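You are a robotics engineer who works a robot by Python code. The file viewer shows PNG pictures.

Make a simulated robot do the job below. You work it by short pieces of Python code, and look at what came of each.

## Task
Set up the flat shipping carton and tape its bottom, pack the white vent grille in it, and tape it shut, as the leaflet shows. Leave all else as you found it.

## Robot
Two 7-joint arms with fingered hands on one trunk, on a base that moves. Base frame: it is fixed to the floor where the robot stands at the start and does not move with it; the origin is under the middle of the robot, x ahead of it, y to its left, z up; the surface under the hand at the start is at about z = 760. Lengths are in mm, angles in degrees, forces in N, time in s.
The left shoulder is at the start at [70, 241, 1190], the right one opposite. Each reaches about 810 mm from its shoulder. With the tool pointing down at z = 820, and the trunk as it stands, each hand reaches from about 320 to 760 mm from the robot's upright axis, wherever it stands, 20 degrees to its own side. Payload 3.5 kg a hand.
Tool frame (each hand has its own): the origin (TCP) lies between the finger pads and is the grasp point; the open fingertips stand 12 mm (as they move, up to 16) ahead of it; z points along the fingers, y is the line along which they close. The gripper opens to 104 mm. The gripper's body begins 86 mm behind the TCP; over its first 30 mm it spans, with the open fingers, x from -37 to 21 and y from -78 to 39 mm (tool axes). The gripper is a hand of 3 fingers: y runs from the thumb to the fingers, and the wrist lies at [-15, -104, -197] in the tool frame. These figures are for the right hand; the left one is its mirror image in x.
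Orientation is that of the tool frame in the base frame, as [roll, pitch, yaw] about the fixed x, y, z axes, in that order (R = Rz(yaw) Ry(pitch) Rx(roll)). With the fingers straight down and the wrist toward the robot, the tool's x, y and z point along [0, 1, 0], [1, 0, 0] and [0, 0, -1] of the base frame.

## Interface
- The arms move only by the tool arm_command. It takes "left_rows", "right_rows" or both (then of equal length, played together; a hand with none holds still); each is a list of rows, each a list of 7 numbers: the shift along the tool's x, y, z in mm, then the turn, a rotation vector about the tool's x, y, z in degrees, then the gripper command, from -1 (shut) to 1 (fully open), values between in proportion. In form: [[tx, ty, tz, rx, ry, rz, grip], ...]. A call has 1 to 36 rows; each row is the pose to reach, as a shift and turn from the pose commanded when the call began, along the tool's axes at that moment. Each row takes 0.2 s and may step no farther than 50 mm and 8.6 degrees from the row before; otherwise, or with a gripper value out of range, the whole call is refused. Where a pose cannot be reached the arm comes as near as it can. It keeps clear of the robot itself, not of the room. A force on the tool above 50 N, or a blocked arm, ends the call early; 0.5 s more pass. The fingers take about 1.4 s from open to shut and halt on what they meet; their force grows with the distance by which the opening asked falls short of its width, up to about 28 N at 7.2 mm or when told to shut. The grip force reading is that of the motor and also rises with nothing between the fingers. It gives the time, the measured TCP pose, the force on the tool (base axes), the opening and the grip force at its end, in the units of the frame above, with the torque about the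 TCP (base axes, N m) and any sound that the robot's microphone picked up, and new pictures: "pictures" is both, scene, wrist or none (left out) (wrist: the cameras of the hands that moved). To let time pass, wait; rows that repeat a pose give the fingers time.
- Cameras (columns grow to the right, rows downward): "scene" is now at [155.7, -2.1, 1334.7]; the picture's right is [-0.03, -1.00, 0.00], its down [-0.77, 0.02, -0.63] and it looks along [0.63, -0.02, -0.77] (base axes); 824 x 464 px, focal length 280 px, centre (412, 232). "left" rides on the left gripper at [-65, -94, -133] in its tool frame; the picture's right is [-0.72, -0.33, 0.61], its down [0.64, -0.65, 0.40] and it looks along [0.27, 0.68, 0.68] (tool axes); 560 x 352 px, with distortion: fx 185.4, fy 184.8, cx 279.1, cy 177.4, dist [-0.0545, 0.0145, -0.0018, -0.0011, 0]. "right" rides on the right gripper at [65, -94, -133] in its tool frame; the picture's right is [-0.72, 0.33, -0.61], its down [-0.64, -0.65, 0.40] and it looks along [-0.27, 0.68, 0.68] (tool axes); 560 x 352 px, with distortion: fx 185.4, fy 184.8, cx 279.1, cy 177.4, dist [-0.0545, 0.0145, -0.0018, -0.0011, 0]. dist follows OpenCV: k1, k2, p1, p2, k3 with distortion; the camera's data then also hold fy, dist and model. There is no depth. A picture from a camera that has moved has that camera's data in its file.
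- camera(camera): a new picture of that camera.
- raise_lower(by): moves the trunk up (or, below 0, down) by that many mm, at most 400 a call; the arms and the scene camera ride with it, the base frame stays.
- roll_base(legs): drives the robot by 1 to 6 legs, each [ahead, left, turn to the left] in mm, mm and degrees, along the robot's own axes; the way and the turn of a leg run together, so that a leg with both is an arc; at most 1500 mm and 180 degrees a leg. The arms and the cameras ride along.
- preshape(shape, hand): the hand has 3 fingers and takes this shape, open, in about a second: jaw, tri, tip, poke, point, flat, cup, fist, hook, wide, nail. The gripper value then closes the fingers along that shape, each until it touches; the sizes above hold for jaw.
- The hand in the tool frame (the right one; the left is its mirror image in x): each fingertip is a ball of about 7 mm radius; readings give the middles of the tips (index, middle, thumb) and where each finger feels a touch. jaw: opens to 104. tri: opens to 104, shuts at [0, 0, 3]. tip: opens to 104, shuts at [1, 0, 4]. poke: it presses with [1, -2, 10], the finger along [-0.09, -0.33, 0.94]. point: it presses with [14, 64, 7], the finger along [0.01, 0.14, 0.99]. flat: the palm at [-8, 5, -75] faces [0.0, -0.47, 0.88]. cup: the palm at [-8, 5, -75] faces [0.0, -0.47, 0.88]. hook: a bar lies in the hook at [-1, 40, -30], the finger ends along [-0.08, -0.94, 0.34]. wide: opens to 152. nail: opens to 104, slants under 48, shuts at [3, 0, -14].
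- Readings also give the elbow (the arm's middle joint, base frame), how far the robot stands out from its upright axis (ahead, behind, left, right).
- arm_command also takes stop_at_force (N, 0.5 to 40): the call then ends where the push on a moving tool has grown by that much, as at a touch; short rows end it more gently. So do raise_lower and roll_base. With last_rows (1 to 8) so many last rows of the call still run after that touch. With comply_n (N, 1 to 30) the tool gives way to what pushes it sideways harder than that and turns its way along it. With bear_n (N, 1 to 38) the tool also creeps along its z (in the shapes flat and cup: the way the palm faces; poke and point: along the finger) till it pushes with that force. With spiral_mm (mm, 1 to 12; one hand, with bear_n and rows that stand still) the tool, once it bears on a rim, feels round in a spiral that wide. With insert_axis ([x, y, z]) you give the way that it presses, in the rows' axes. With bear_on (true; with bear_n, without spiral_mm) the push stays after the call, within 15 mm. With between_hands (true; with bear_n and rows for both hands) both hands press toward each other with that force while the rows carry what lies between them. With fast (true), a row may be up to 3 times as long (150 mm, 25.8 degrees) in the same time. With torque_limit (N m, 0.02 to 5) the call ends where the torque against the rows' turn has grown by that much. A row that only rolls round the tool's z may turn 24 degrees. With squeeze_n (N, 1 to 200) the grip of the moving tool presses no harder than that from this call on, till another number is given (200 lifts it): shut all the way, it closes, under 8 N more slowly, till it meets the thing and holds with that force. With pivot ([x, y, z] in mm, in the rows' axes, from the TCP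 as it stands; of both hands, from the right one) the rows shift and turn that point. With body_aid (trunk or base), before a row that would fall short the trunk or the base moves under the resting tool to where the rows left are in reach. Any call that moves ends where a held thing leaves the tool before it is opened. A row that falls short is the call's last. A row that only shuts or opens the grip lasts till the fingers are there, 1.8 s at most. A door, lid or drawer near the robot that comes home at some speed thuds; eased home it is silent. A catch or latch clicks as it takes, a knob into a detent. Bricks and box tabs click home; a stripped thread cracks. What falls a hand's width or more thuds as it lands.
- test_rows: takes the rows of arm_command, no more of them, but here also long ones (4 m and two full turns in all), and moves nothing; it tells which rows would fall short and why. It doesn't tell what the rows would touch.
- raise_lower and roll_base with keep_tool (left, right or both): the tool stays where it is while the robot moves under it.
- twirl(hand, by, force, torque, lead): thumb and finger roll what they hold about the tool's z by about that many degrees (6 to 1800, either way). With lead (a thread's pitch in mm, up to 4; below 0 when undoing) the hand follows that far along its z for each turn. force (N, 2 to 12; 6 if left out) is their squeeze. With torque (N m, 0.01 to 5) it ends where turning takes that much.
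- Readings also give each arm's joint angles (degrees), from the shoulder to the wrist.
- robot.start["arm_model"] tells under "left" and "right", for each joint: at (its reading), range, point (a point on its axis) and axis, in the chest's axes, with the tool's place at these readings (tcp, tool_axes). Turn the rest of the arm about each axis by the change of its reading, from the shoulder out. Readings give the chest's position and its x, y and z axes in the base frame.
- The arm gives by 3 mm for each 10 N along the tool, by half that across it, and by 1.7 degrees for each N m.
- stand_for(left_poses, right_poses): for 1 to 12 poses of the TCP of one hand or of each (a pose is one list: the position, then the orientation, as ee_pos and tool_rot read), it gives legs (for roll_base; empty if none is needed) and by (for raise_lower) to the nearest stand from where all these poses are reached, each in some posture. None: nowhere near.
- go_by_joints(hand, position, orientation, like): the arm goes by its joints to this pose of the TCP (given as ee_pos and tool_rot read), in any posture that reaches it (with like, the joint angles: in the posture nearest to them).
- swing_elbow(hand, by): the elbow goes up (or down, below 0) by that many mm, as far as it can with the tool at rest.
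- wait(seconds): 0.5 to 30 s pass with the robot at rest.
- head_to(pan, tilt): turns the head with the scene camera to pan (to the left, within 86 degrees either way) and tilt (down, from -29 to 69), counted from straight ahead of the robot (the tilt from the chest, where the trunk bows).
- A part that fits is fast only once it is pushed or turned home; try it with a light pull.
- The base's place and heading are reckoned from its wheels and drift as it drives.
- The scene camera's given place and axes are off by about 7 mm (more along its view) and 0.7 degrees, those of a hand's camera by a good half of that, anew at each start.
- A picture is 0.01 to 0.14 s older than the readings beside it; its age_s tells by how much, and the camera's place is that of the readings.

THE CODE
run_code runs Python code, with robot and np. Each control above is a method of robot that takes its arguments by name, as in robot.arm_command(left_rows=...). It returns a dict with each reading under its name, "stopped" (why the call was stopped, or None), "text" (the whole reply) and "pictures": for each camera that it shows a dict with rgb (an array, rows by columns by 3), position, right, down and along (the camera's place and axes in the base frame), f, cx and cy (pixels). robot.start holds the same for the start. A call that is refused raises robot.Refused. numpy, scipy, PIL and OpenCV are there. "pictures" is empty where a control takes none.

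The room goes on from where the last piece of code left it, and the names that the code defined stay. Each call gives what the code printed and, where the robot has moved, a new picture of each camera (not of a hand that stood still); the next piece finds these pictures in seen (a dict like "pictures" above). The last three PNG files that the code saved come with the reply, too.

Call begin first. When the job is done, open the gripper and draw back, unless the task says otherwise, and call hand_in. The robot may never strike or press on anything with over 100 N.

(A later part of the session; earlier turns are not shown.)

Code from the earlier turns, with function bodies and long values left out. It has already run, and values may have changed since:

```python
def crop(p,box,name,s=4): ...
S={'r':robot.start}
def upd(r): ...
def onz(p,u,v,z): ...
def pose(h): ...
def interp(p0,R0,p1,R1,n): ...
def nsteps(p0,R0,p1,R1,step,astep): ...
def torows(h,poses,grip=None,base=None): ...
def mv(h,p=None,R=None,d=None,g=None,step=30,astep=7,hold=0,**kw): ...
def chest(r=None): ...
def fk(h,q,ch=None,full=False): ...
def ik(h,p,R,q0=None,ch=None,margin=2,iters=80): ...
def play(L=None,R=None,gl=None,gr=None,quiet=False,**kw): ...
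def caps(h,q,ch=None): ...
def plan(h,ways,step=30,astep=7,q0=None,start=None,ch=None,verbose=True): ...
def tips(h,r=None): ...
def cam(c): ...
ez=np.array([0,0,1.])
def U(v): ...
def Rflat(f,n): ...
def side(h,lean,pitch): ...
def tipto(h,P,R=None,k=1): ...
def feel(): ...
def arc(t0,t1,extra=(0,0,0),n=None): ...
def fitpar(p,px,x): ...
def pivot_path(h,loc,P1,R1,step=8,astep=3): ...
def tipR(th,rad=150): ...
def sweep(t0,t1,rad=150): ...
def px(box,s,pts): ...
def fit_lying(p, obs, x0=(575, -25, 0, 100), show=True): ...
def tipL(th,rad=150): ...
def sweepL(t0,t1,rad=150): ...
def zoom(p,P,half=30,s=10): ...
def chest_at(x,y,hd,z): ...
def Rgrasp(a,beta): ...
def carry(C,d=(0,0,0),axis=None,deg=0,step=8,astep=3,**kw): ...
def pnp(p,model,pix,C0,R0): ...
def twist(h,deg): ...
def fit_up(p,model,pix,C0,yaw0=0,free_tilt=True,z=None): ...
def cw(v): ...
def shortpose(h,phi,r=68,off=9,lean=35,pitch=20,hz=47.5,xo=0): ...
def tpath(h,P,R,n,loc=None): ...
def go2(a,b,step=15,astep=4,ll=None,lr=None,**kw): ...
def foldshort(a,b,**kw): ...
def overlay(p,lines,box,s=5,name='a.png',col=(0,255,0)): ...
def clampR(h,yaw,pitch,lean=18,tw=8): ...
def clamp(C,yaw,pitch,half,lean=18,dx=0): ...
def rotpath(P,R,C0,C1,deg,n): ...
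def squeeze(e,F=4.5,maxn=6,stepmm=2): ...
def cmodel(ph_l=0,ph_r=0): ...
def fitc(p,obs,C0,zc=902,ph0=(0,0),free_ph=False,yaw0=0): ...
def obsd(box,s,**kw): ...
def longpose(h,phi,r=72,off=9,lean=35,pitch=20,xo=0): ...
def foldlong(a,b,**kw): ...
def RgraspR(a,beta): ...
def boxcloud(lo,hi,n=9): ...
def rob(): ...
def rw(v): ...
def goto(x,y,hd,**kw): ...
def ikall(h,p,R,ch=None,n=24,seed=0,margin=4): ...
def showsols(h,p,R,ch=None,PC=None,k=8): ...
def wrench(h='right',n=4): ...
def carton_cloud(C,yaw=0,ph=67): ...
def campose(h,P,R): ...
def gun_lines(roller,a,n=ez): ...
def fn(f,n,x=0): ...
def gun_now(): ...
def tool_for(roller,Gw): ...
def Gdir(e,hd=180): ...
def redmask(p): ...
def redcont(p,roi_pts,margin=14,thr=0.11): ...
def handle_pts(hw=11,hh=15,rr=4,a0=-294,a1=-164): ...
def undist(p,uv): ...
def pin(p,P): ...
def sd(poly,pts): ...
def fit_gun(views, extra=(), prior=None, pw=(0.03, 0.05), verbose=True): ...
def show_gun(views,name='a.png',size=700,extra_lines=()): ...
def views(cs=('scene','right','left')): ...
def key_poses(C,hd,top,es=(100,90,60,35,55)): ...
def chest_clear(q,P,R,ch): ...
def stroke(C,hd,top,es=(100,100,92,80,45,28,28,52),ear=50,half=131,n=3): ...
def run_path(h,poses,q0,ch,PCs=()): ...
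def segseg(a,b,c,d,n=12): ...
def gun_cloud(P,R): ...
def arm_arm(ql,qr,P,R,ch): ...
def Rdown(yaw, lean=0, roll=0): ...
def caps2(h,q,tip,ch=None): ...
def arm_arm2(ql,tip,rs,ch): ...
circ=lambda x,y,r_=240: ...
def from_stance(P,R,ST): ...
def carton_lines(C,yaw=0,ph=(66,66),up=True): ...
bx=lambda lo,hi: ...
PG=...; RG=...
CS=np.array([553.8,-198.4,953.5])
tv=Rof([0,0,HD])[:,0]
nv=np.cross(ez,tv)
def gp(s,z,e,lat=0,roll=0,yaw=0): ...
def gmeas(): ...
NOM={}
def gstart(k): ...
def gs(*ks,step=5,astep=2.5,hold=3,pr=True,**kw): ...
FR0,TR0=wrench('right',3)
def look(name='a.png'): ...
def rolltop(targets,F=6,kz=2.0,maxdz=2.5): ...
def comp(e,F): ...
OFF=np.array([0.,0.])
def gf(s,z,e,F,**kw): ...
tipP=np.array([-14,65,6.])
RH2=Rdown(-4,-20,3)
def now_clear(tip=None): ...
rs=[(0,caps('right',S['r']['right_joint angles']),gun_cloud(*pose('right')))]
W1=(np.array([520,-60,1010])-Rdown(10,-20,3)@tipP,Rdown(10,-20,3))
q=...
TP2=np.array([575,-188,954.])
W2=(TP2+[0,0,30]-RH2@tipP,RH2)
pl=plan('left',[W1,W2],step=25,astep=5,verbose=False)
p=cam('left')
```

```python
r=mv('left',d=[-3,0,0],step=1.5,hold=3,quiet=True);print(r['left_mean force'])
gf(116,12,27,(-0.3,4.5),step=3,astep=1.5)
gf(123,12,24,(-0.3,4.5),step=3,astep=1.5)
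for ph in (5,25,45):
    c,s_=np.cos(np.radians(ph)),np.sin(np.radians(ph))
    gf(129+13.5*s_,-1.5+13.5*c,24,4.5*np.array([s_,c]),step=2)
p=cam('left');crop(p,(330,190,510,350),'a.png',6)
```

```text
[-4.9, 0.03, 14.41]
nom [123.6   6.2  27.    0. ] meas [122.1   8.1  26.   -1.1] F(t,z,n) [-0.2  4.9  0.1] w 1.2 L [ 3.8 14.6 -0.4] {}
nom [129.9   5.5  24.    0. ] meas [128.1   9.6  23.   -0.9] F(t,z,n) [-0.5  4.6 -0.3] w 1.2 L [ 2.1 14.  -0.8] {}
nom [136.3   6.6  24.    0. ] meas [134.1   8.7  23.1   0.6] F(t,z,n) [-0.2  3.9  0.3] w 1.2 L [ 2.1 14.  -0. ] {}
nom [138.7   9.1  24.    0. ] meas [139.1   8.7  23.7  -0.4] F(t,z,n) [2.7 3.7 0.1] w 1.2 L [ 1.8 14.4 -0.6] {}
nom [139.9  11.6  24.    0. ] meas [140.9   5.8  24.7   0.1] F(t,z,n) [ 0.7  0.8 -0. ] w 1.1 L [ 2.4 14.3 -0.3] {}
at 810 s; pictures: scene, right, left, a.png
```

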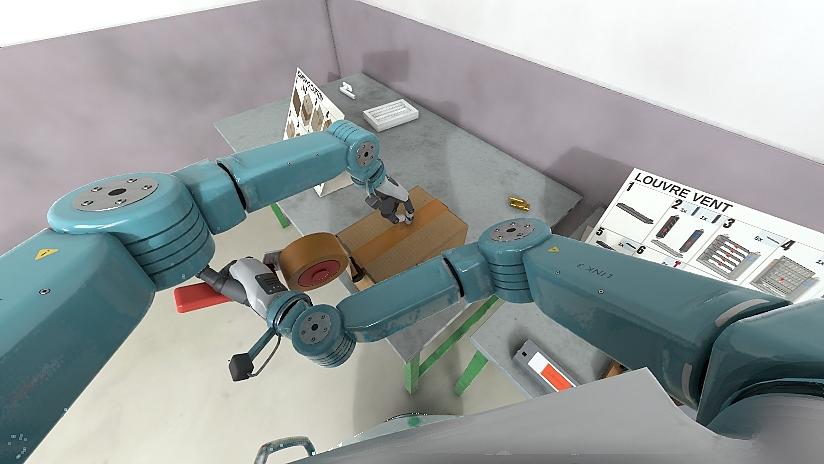

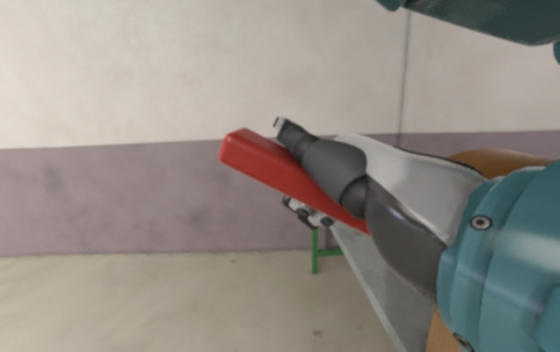

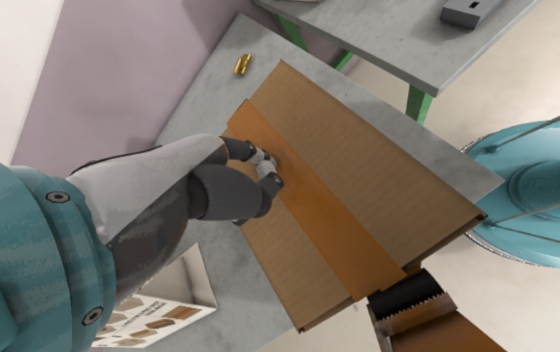

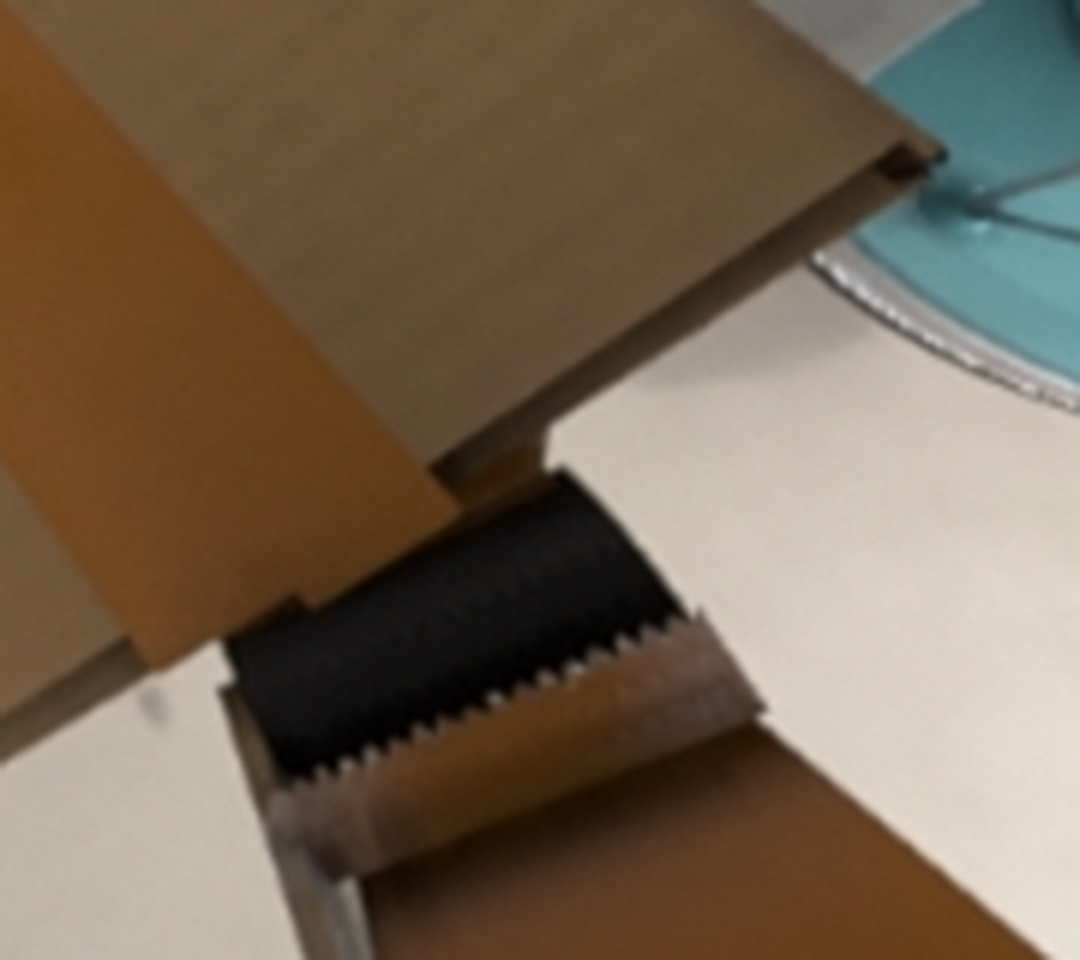

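```python
V=views(('scene','left','right'))
b=obsd((330,190),6,h=(700,612),p=(275,795))
PG0,RG0=PG.copy(),RG.copy()
PG,RG=fit_gun(V,extra=[(1,[-10.6,28.5,25],np.array(b['h'])),(1,[-10.6,28.5,-24],np.array(b['p']))])
g,Gw=gun_now();print(gmeas().round(1));print(np.array([tv,ez,nv])@Gw)
show_gun(V,'a.png',600)
crop(V[0][0],(300,220,420,320),'b.png',8)
```

```text
gun shift(a,u,n) [-1.9  2.5  5.5] rot [12.1 -2.5 -3.9] roller moved (gun axes) [ -4.5 -12.5   6.8] npts [200, 0, 254]
[150.2  -3.7  28.9   6.8]
[[-0.88 -0.46  0.14]
 [-0.48  0.86 -0.17]
 [ 0.04  0.22  0.98]]
crop (159, 159) scale 2.83
crop (342, 134) scale 2.752
crop (210, 2) scale 1.714
at 810 s; pictures: a.png, b.png
```

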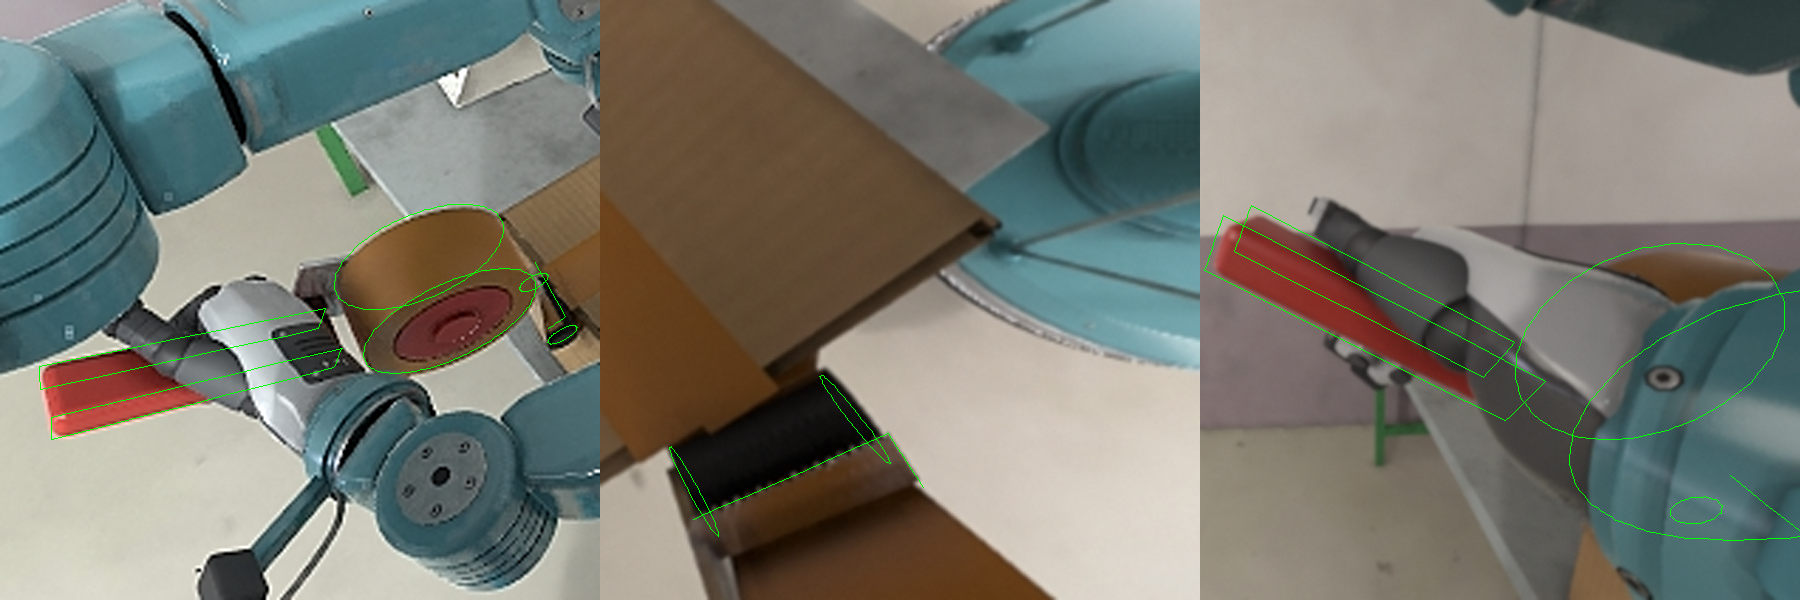

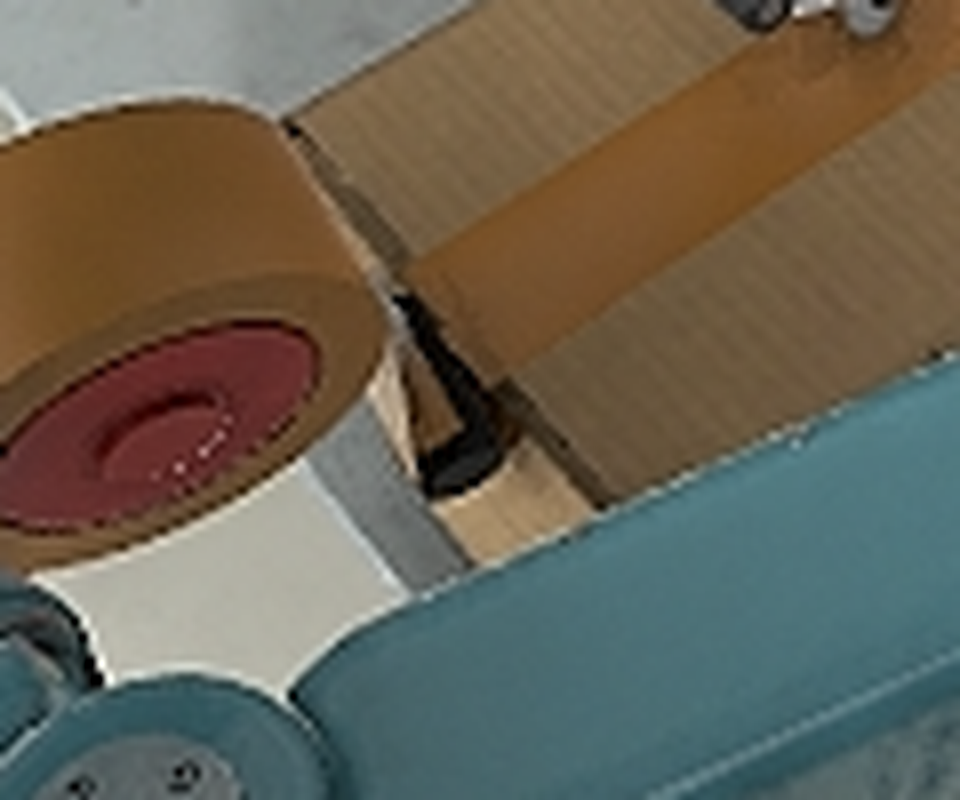

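```python
def gto(k,step=3,astep=2):
    k=np.array(list(k)+[0]*(6-len(k)),float);P0,R0=NOM['pose'];P1,R1=gp(*k)
    a,b=P0+R0@PG,P1+R1@PG;ps=[(pp-RR@PG,RR) for pp,RR in interp(a,R0,b,R1,nsteps(a,R0,b,R1,step,astep))]
    r=upd(robot.arm_command(right_rows=torows('right',ps+[ps[-1]]*2,-1,base=NOM['pose']),pictures='none'))
    if r['stopped']: print(r['stopped'])
    NOM['pose']=ps[-1];NOM['k']=k;return gs({})
P0,R0=NOM['pose'];d=P0+R0@PG-CS;print('nominal under new model',d@tv,d[2],d@nv)
gto((149,0,25,1))
for k in range(6):
    if NOM['F'][0]>3.5: break
    gs(dict(s=NOM['k'][0]-2,z=NOM['k'][1]-1),step=1.5)
print(now_clear())
p=cam('left');crop(p,(330,190,510,350),'a.png',6)
```

```text
nominal under new model 149.04846355210836 2.0072532471228897 6.825292728677319
nom [149.   0.  25.   1.] meas [148.8  -1.1  25.5   2.4] F(t,z,n) [ 0.3  0.2 -0.1] w 1.1 L [ 1.9 14.3 -0.4] {}
nom [147.  -1.  25.   1.] meas [147.8  -1.9  25.5   1.3] F(t,z,n) [ 1.3  0.2 -0. ] w 1.1 L [ 1.8 14.4 -0.5] {}
nom [145.  -2.  25.   1.] meas [145.   -2.6  25.6   2. ] F(t,z,n) [2.2 0.5 0.2] w 1.1 L [ 1.4 13.9  0.3] {}
nom [143.  -3.  25.   1.] meas [144.7  -4.5  25.7   0.9] F(t,z,n) [ 2.4  0.3 -0.3] w 1.1 L [ 1.5 14.3 -0.1] {}
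nom [141.  -4.  25.   1.] meas [142.3  -4.6  25.7   2.8] F(t,z,n) [ 3.2  0.6 -0.2] w 1.1 L [ 1.3 14.2 -0.5] {}
nom [139.  -5.  25.   1.] meas [143.3  -6.4  25.7   2.2] F(t,z,n) [ 3.6  0.5 -0.1] w 1.1 L [ 1.3 13.6 -0.1] {}
(64, 'fore-wr', 0)
at 819 s; pictures: scene, right, a.png
```

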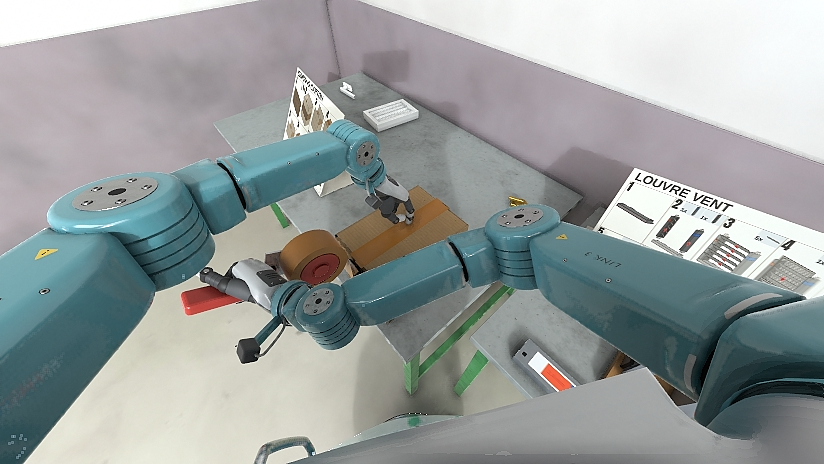

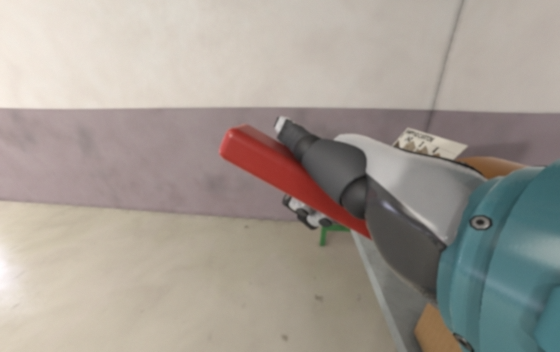

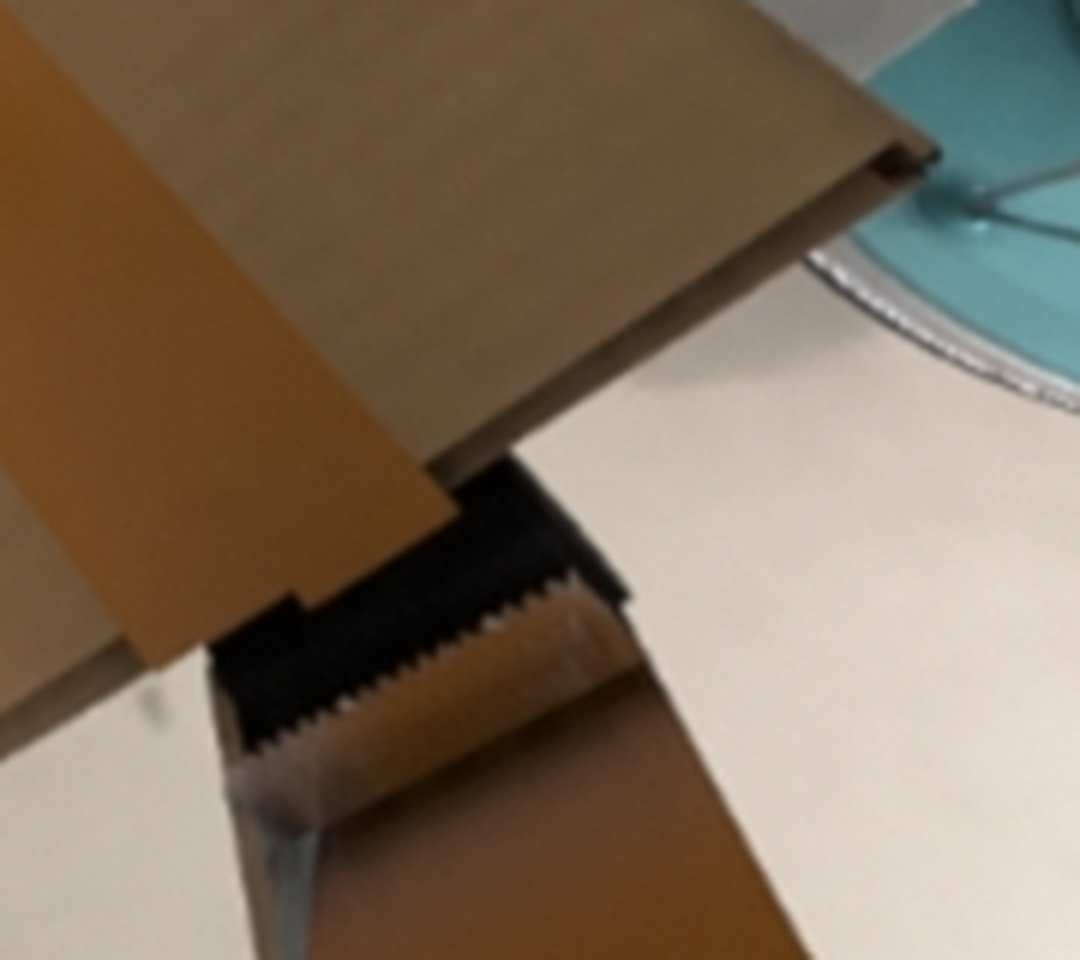

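```python
for z in (-10,-18,-27,-36,-45,-53):
    s=NOM['k'][0]+np.clip((NOM['F'][0]-5)/0.8,-2,2)
    r=gs(dict(s=s,z=z,lat=0),step=3)
    if NOM['F'][0]>10: break
V=views(('scene','left','right'))
crop(V[1][0],(330,190,510,350),'a.png',5);crop(V[0][0],(300,230,420,330),'b.png',8)
```

```text
nom [137.3 -10.   25.    0. ] meas [139.8 -12.2  25.9   1.9] F(t,z,n) [ 4.   0.7 -0.3] w 1.1 L [ 1.  13.9 -0.2] {}
nom [136. -18.  25.   0.] meas [137.1 -20.5  25.9   1.5] F(t,z,n) [4.1 0.1 0.1] w 1.1 L [ 0.6 13.2 -0.5] {'heard': 'rip'}
nom [134.9 -27.   25.    0. ] meas [137.9 -29.8  25.9   0.1] F(t,z,n) [ 4.   0.2 -0.3] w 1.1 L [ 0.7 13.9 -0.2] {'heard': 'rip'}
nom [133.7 -36.   25.    0. ] meas [136.9 -38.6  26.    1.6] F(t,z,n) [ 4.3  0.3 -0.1] w 1.1 L [ 0.9 14.   0.1] {}
nom [132.8 -45.   25.    0. ] meas [135.  -46.1  26.   -0.3] F(t,z,n) [ 4.5 -0.  -0. ] w 1.1 L [ 1.2 14.1 -0.3] {}
nom [132.2 -53.   25.    0. ] meas [136.8 -57.5  26.1   0.4] F(t,z,n) [ 4.3  0.2 -0.2] w 1.1 L [ 0.3 13.1 -0.1] {}
at 827 s; pictures: scene, right, a.png, b.png
```

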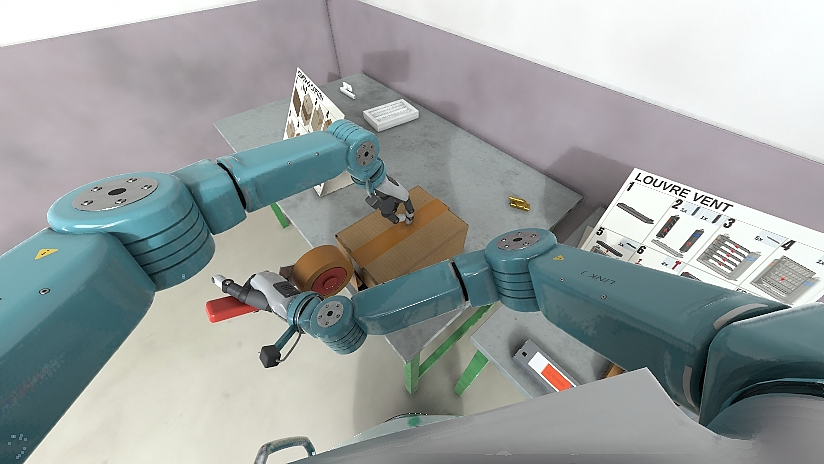

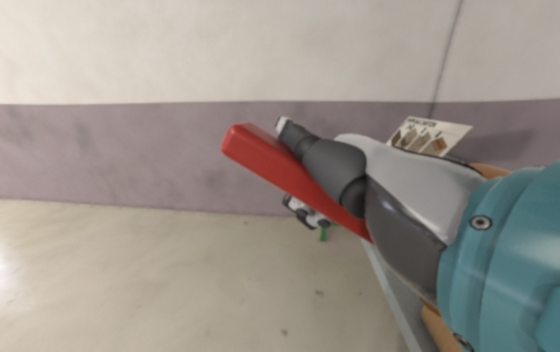

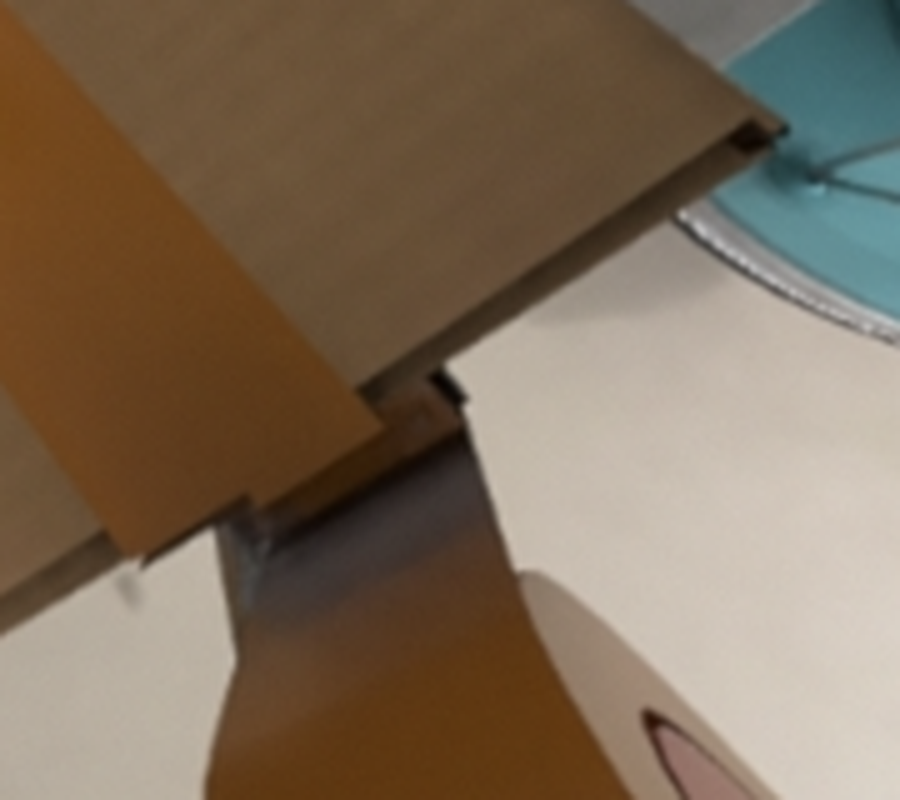

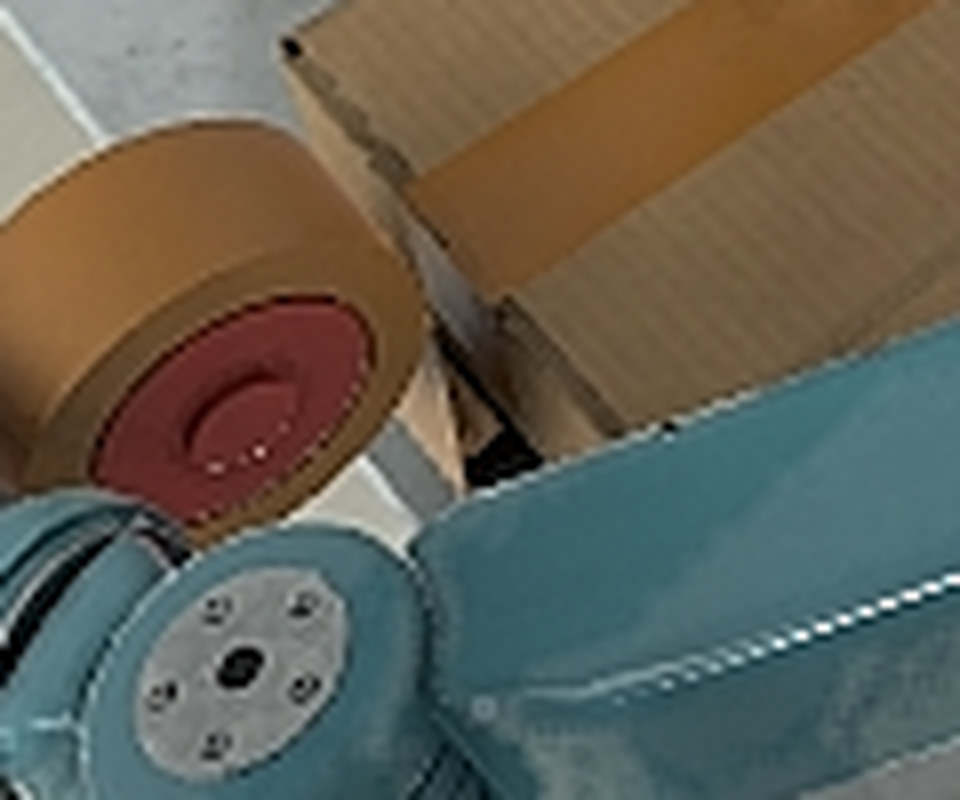

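```python
Pg,Rg=fit_gun(V);P,R=pose('right');d=P+R@Pg-CS;print('actual roller',round(d@tv,1),round(d[2],1),round(d@nv,1));print(np.array([tv,ez,nv])@R@Rg)
gs(dict(z=-62),step=3)
for e in (31,36,41,45,49):
    s=NOM['k'][0]+np.clip((NOM['F'][0]-4.5)/0.6,-2,2)
    r=gs(dict(s=s,e=e),astep=1.5);print('    ',now_clear())
    if NOM['F'][0]>10 or r.get('heard') not in (None,'rip'): break
V=views(('scene','left','right'))
crop(V[1][0],(330,190,510,350),'a.png',5);crop(V[0][0],(300,230,420,330),'b.png',8)
```

```text
gun shift(a,u,n) [1.6 0.4 2.8] rot [-9.2 -1.  -4.1] roller moved (gun axes) [ -1.2 -14.3  12.5] npts [162, 0, 260]
actual roller 144.5 -70.2 12.4
[[-0.86 -0.5  -0.04]
 [-0.5   0.86  0.12]
 [ 0.03 -0.12  0.99]]
nom [132.2 -62.   25.    0. ] meas [133.9 -64.3  26.   -0.2] F(t,z,n) [3.7 0.3 0.2] w 1.1 L [ 0.4 14.1 -0.4] {}
nom [131. -62.  31.   0.] meas [132.9 -65.2  31.8  -1.5] F(t,z,n) [ 4.   0.5 -0. ] w 1.1 L [ 0.2 13.5  0. ] {}
     (87, 'thumb-gun', 0)
nom [130.1 -62.   36.    0. ] meas [132.3 -64.   36.7   0.7] F(t,z,n) [ 3.3  0.1 -0.2] w 1.1 L [ 1.1 14.5 -0.1] {}
     (76, 'thumb-gun', 0)
nom [128.1 -62.   41.    0. ] meas [129.8 -63.8  41.3   1.2] F(t,z,n) [4.2 0.4 0.7] w 1.1 L [-1.4 10.3 -0.4] {}
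     (64, 'thumb-gun', 0)
nom [127.6 -62.   45.    0. ] meas [132.5 -61.8  45.6   0. ] F(t,z,n) [ 6.9  2.  -0.1] w 1.1 L [-3.5 12.  -1.1] {}
     (58, 'thumb-gun', 0)
nom [129.6 -62.   49.    0. ] meas [135.1 -60.8  49.6   1.5] F(t,z,n) [ 8.6  3.7 -1.2] w 1.1 L [-5.  11.6 -0.4] {}
     (52, 'thumb-gun', 0)
at 837 s; pictures: scene, right, a.png, b.png
```

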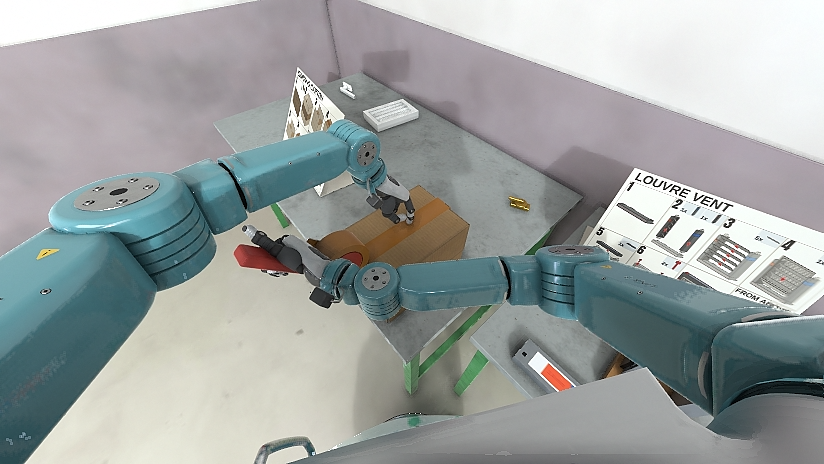

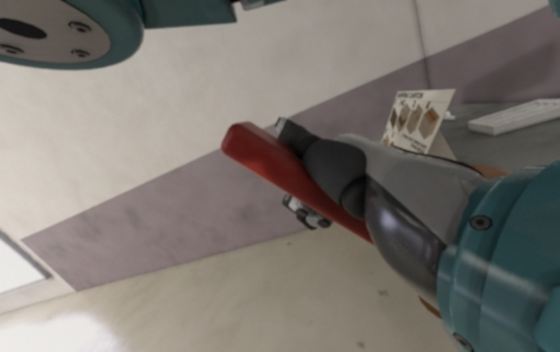

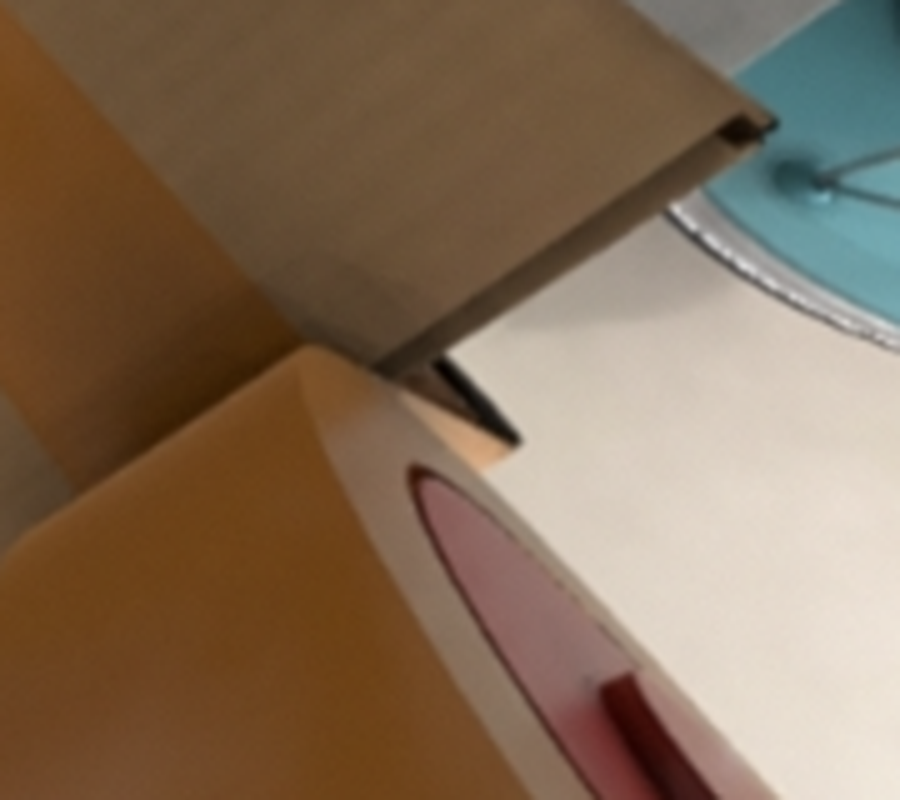

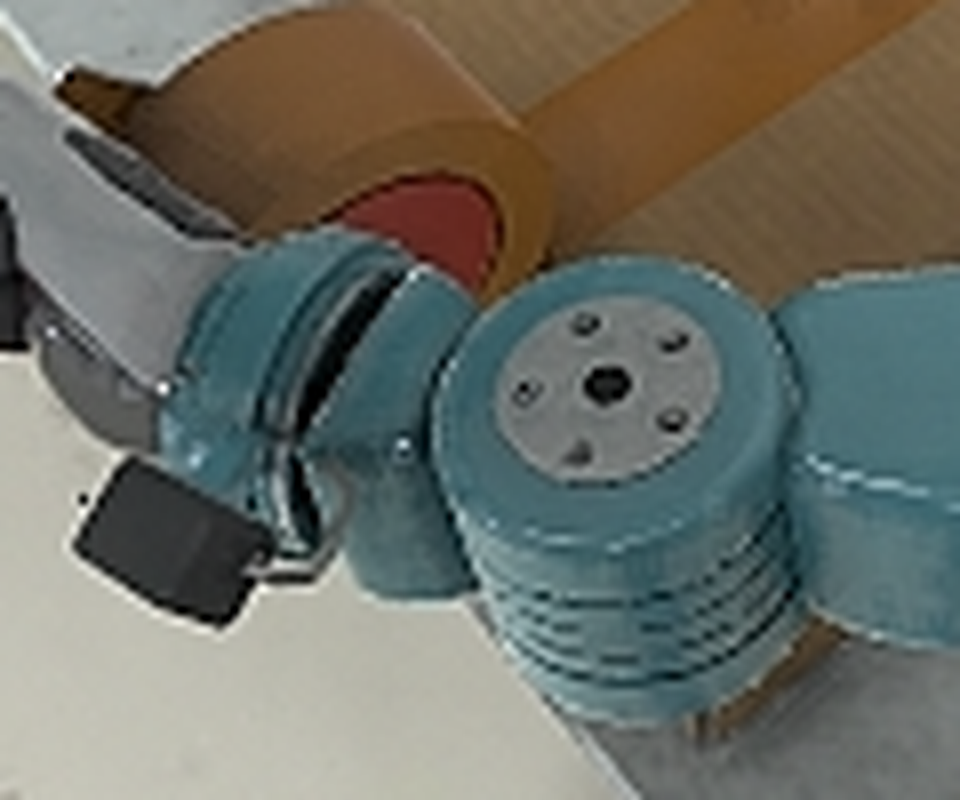

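```python
Pg,Rg=fit_gun(V,prior=(Pg,Rg));P,R=pose('right');g=P+R@Pg;Gw=R@Rg;B=np.array([tv,ez,nv])
print(B@Gw)
for nm,m in (('roller',[0,0,0]),('blade h',[-10.6,28.5,25]),('blade p',[-10.6,28.5,-24]),('roll',[-106.3,59.9,0])): print(nm,(B@(g+Gw@m-CS)).round(1))
sv=(PG,RG);PG,RG=Pg,Rg;show_gun(V,'a.png',600);PG,RG=sv
F,T=wrench('right',3);print('F',(B@(F-FR0)).round(1),'T',T)
for k in ('heard',): print(S['r'].get(k))
print(onz(V[1][0],*px((330,190),5,[(380,367)])[0],953.5),onz(V[1][0],*px((330,190),5,[(720,135)])[0],953.5))
```

```text
gun shift(a,u,n) [ 0.3 -2.9 -4.5] rot [ 7.2  1.7 -1.1] roller moved (gun axes) [ -0.4  -6.3 -15. ] npts [140, 104, 261]
[[-0.58 -0.82 -0.  ]
 [-0.82  0.58 -0.01]
 [-0.01  0.    1.  ]]
roller [153.8 -74.2  -0.6]
blade h [136.5 -49.3  24.5]
blade p [136.6 -49.  -24.5]
roll [165.9  47.2   0.1]
crop (224, 181) scale 3.947
crop (288, 80) scale 2.206
crop (210, 2) scale 1.714
F [ 8.3  3.8 -0.9] T [ 0.01  0.79 -0.3 ]
None
[ 425.78 -223.32  953.5 ] [ 425.98 -280.06  953.5 ]
at 839 s; pictures: scene, a.png
```

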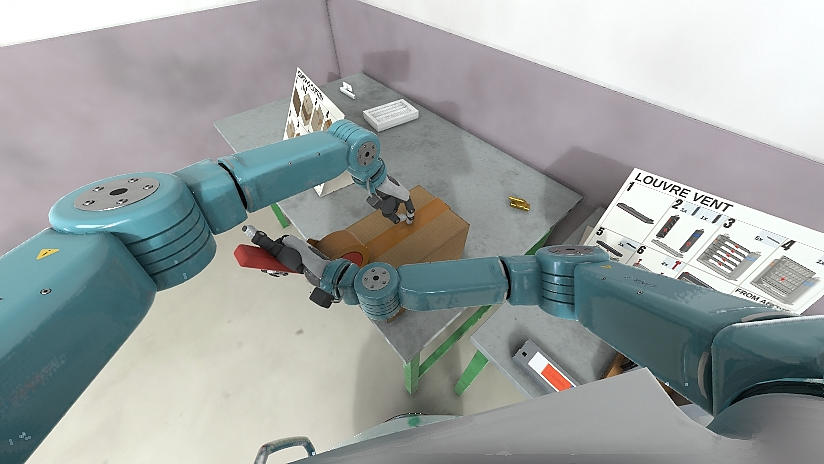

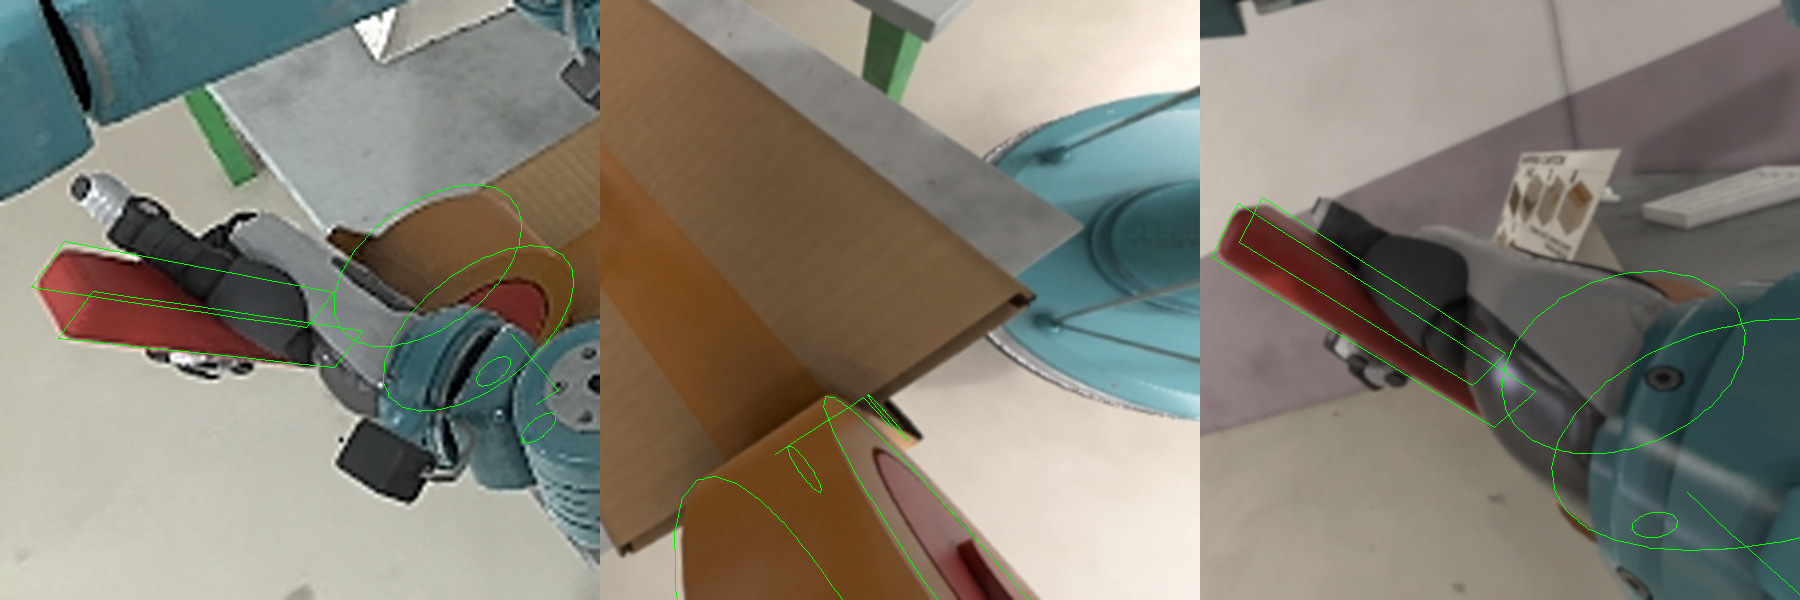

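```python
for k in range(6):
    r=gs(dict(s=NOM['k'][0]+2.5),step=1.5)
    if NOM['F'][0]<2.5: break
for k in range(3):
    r=gs(dict(z=NOM['k'][1]-7,s=NOM['k'][0]+(2 if NOM['F'][0]>2.5 else 0)),step=3)
    if r.get('heard') not in (None,'rip'): break
V=views(('scene','left','right'))
crop(V[1][0],(330,190,510,350),'a.png',5);crop(V[0][0],(300,230,420,330),'b.png',8)
```

```text
nom [132.1 -62.   49.    0. ] meas [136.4 -61.8  49.7   0.6] F(t,z,n) [ 6.3  2.  -0.4] w 1.0 L [-4.8 11.7 -0.2] {}
nom [134.6 -62.   49.    0. ] meas [138.2 -62.   49.7   0.5] F(t,z,n) [ 4.6  0.9 -0.6] w 1.0 L [-4.5 12.   0. ] {}
nom [137.1 -62.   49.    0. ] meas [139.6 -61.1  49.6   0.7] F(t,z,n) [ 3.6  0.5 -0. ] w 1.0 L [-3.9 12.2  0.3] {}
nom [139.6 -62.   49.    0. ] meas [140.9 -60.6  49.3   1.2] F(t,z,n) [1.8 0.3 0.1] w 0.8 L [-3.5 12.4  0. ] {}
nom [139.6 -69.   49.    0. ] meas [140.7 -64.4  48.5   1.3] F(t,z,n) [ 7.5  6.2 -0.2] w 0.7 L [-3.6 12.1 -0.2] {}
nom [141.6 -76.   49.    0. ] meas [143.3 -69.3  48.4   2. ] F(t,z,n) [8.2 7.  0.2] w 0.7 L [-4.3 11.4 -0.1] {}
nom [143.6 -83.   49.    0. ] meas [146.  -75.3  47.9   2.2] F(t,z,n) [10.5  9.1  0.1] w 0.7 L [-3.6 12.  -0.4] {}
at 847 s; pictures: scene, right, left, a.png, b.png
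```

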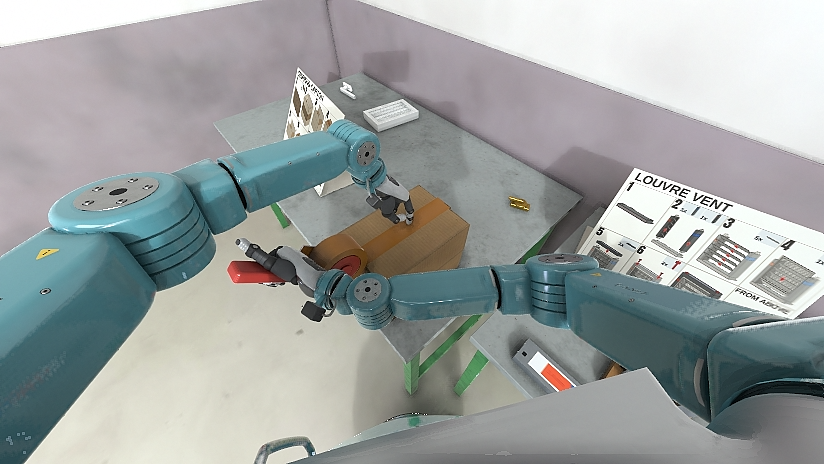

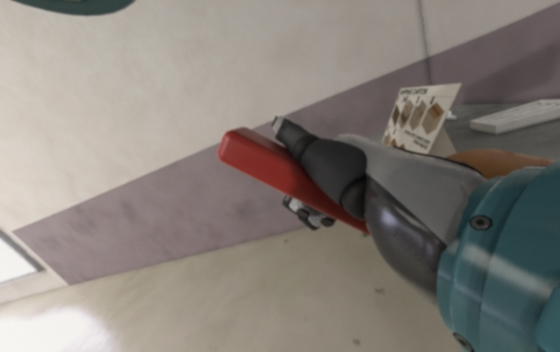

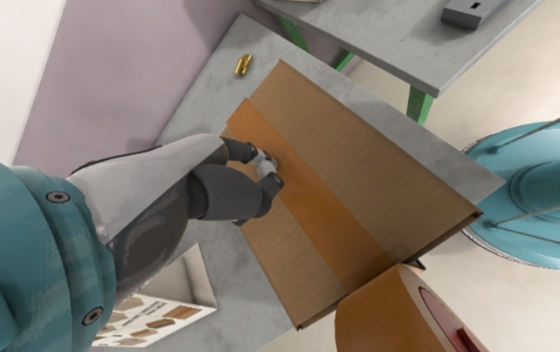

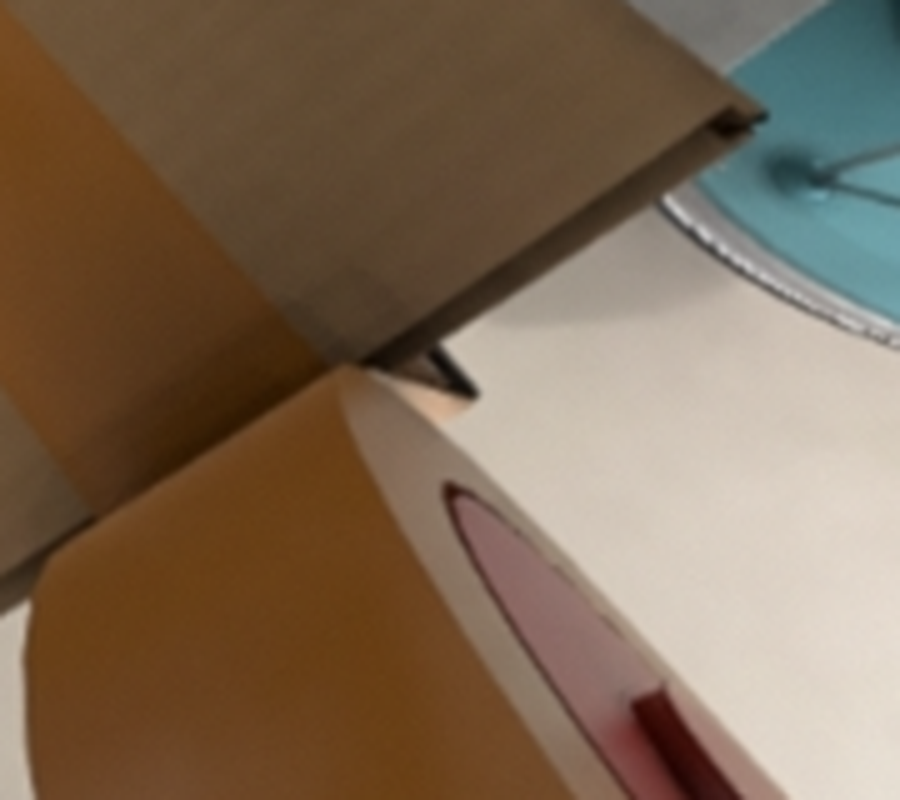

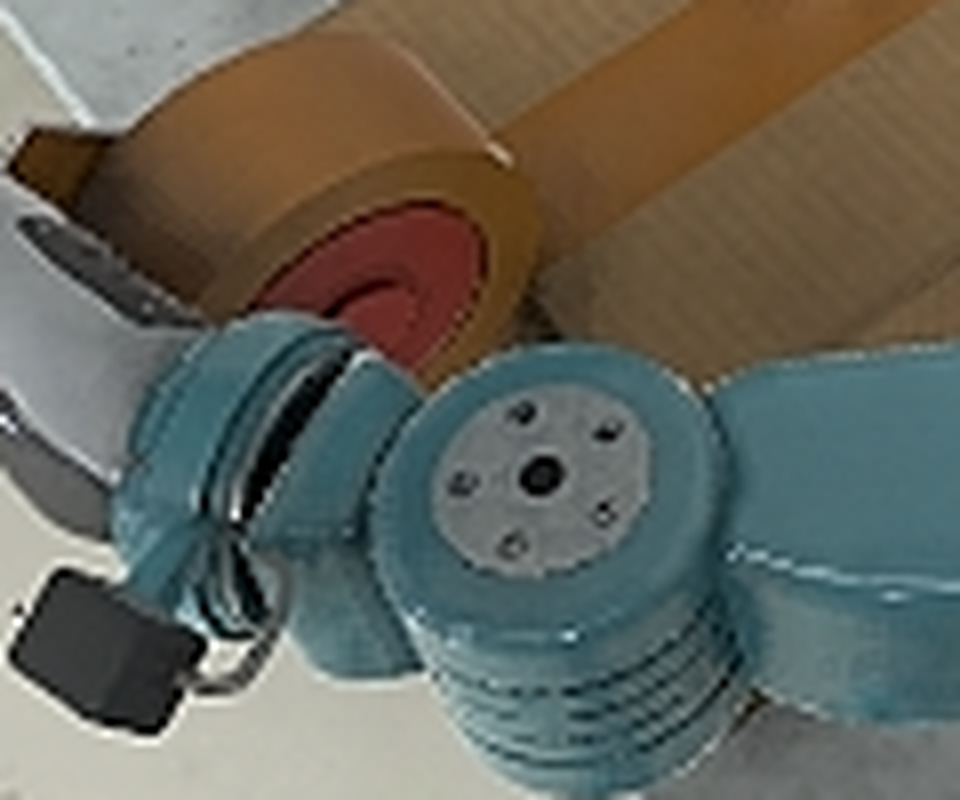

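```python
for k in range(8):
    r=gs(dict(s=NOM['k'][0]+4,z=NOM['k'][1]+2.5),step=2)
    if np.hypot(*NOM['F'][:2])<1.5: break
r=gs(dict(s=NOM['k'][0]+6),step=2)
V=views(('scene','left','right'))
crop(V[1][0],(330,190,510,350),'a.png',5);crop(V[0][0],(300,230,420,330),'b.png',8)
```

```text
nom [147.6 -80.5  49.    0. ] meas [146.8 -75.6  48.5  -0.4] F(t,z,n) [5.  4.1 0.7] w 0.7 L [-1.8 12.6  0.1] {}
nom [151.6 -78.   49.    0. ] meas [151.  -76.3  49.1   0. ] F(t,z,n) [-0.1  0.2 -0.2] w 0.6 L [-1.  13.8  0.2] {}
nom [157.6 -78.   49.    0. ] meas [157.4 -78.4  49.1  -0.7] F(t,z,n) [-0.2  0.3 -0.2] w 0.6 L [-0.5 13.3 -0.4] {}
at 852 s; pictures: scene, right, left, a.png, b.png
```

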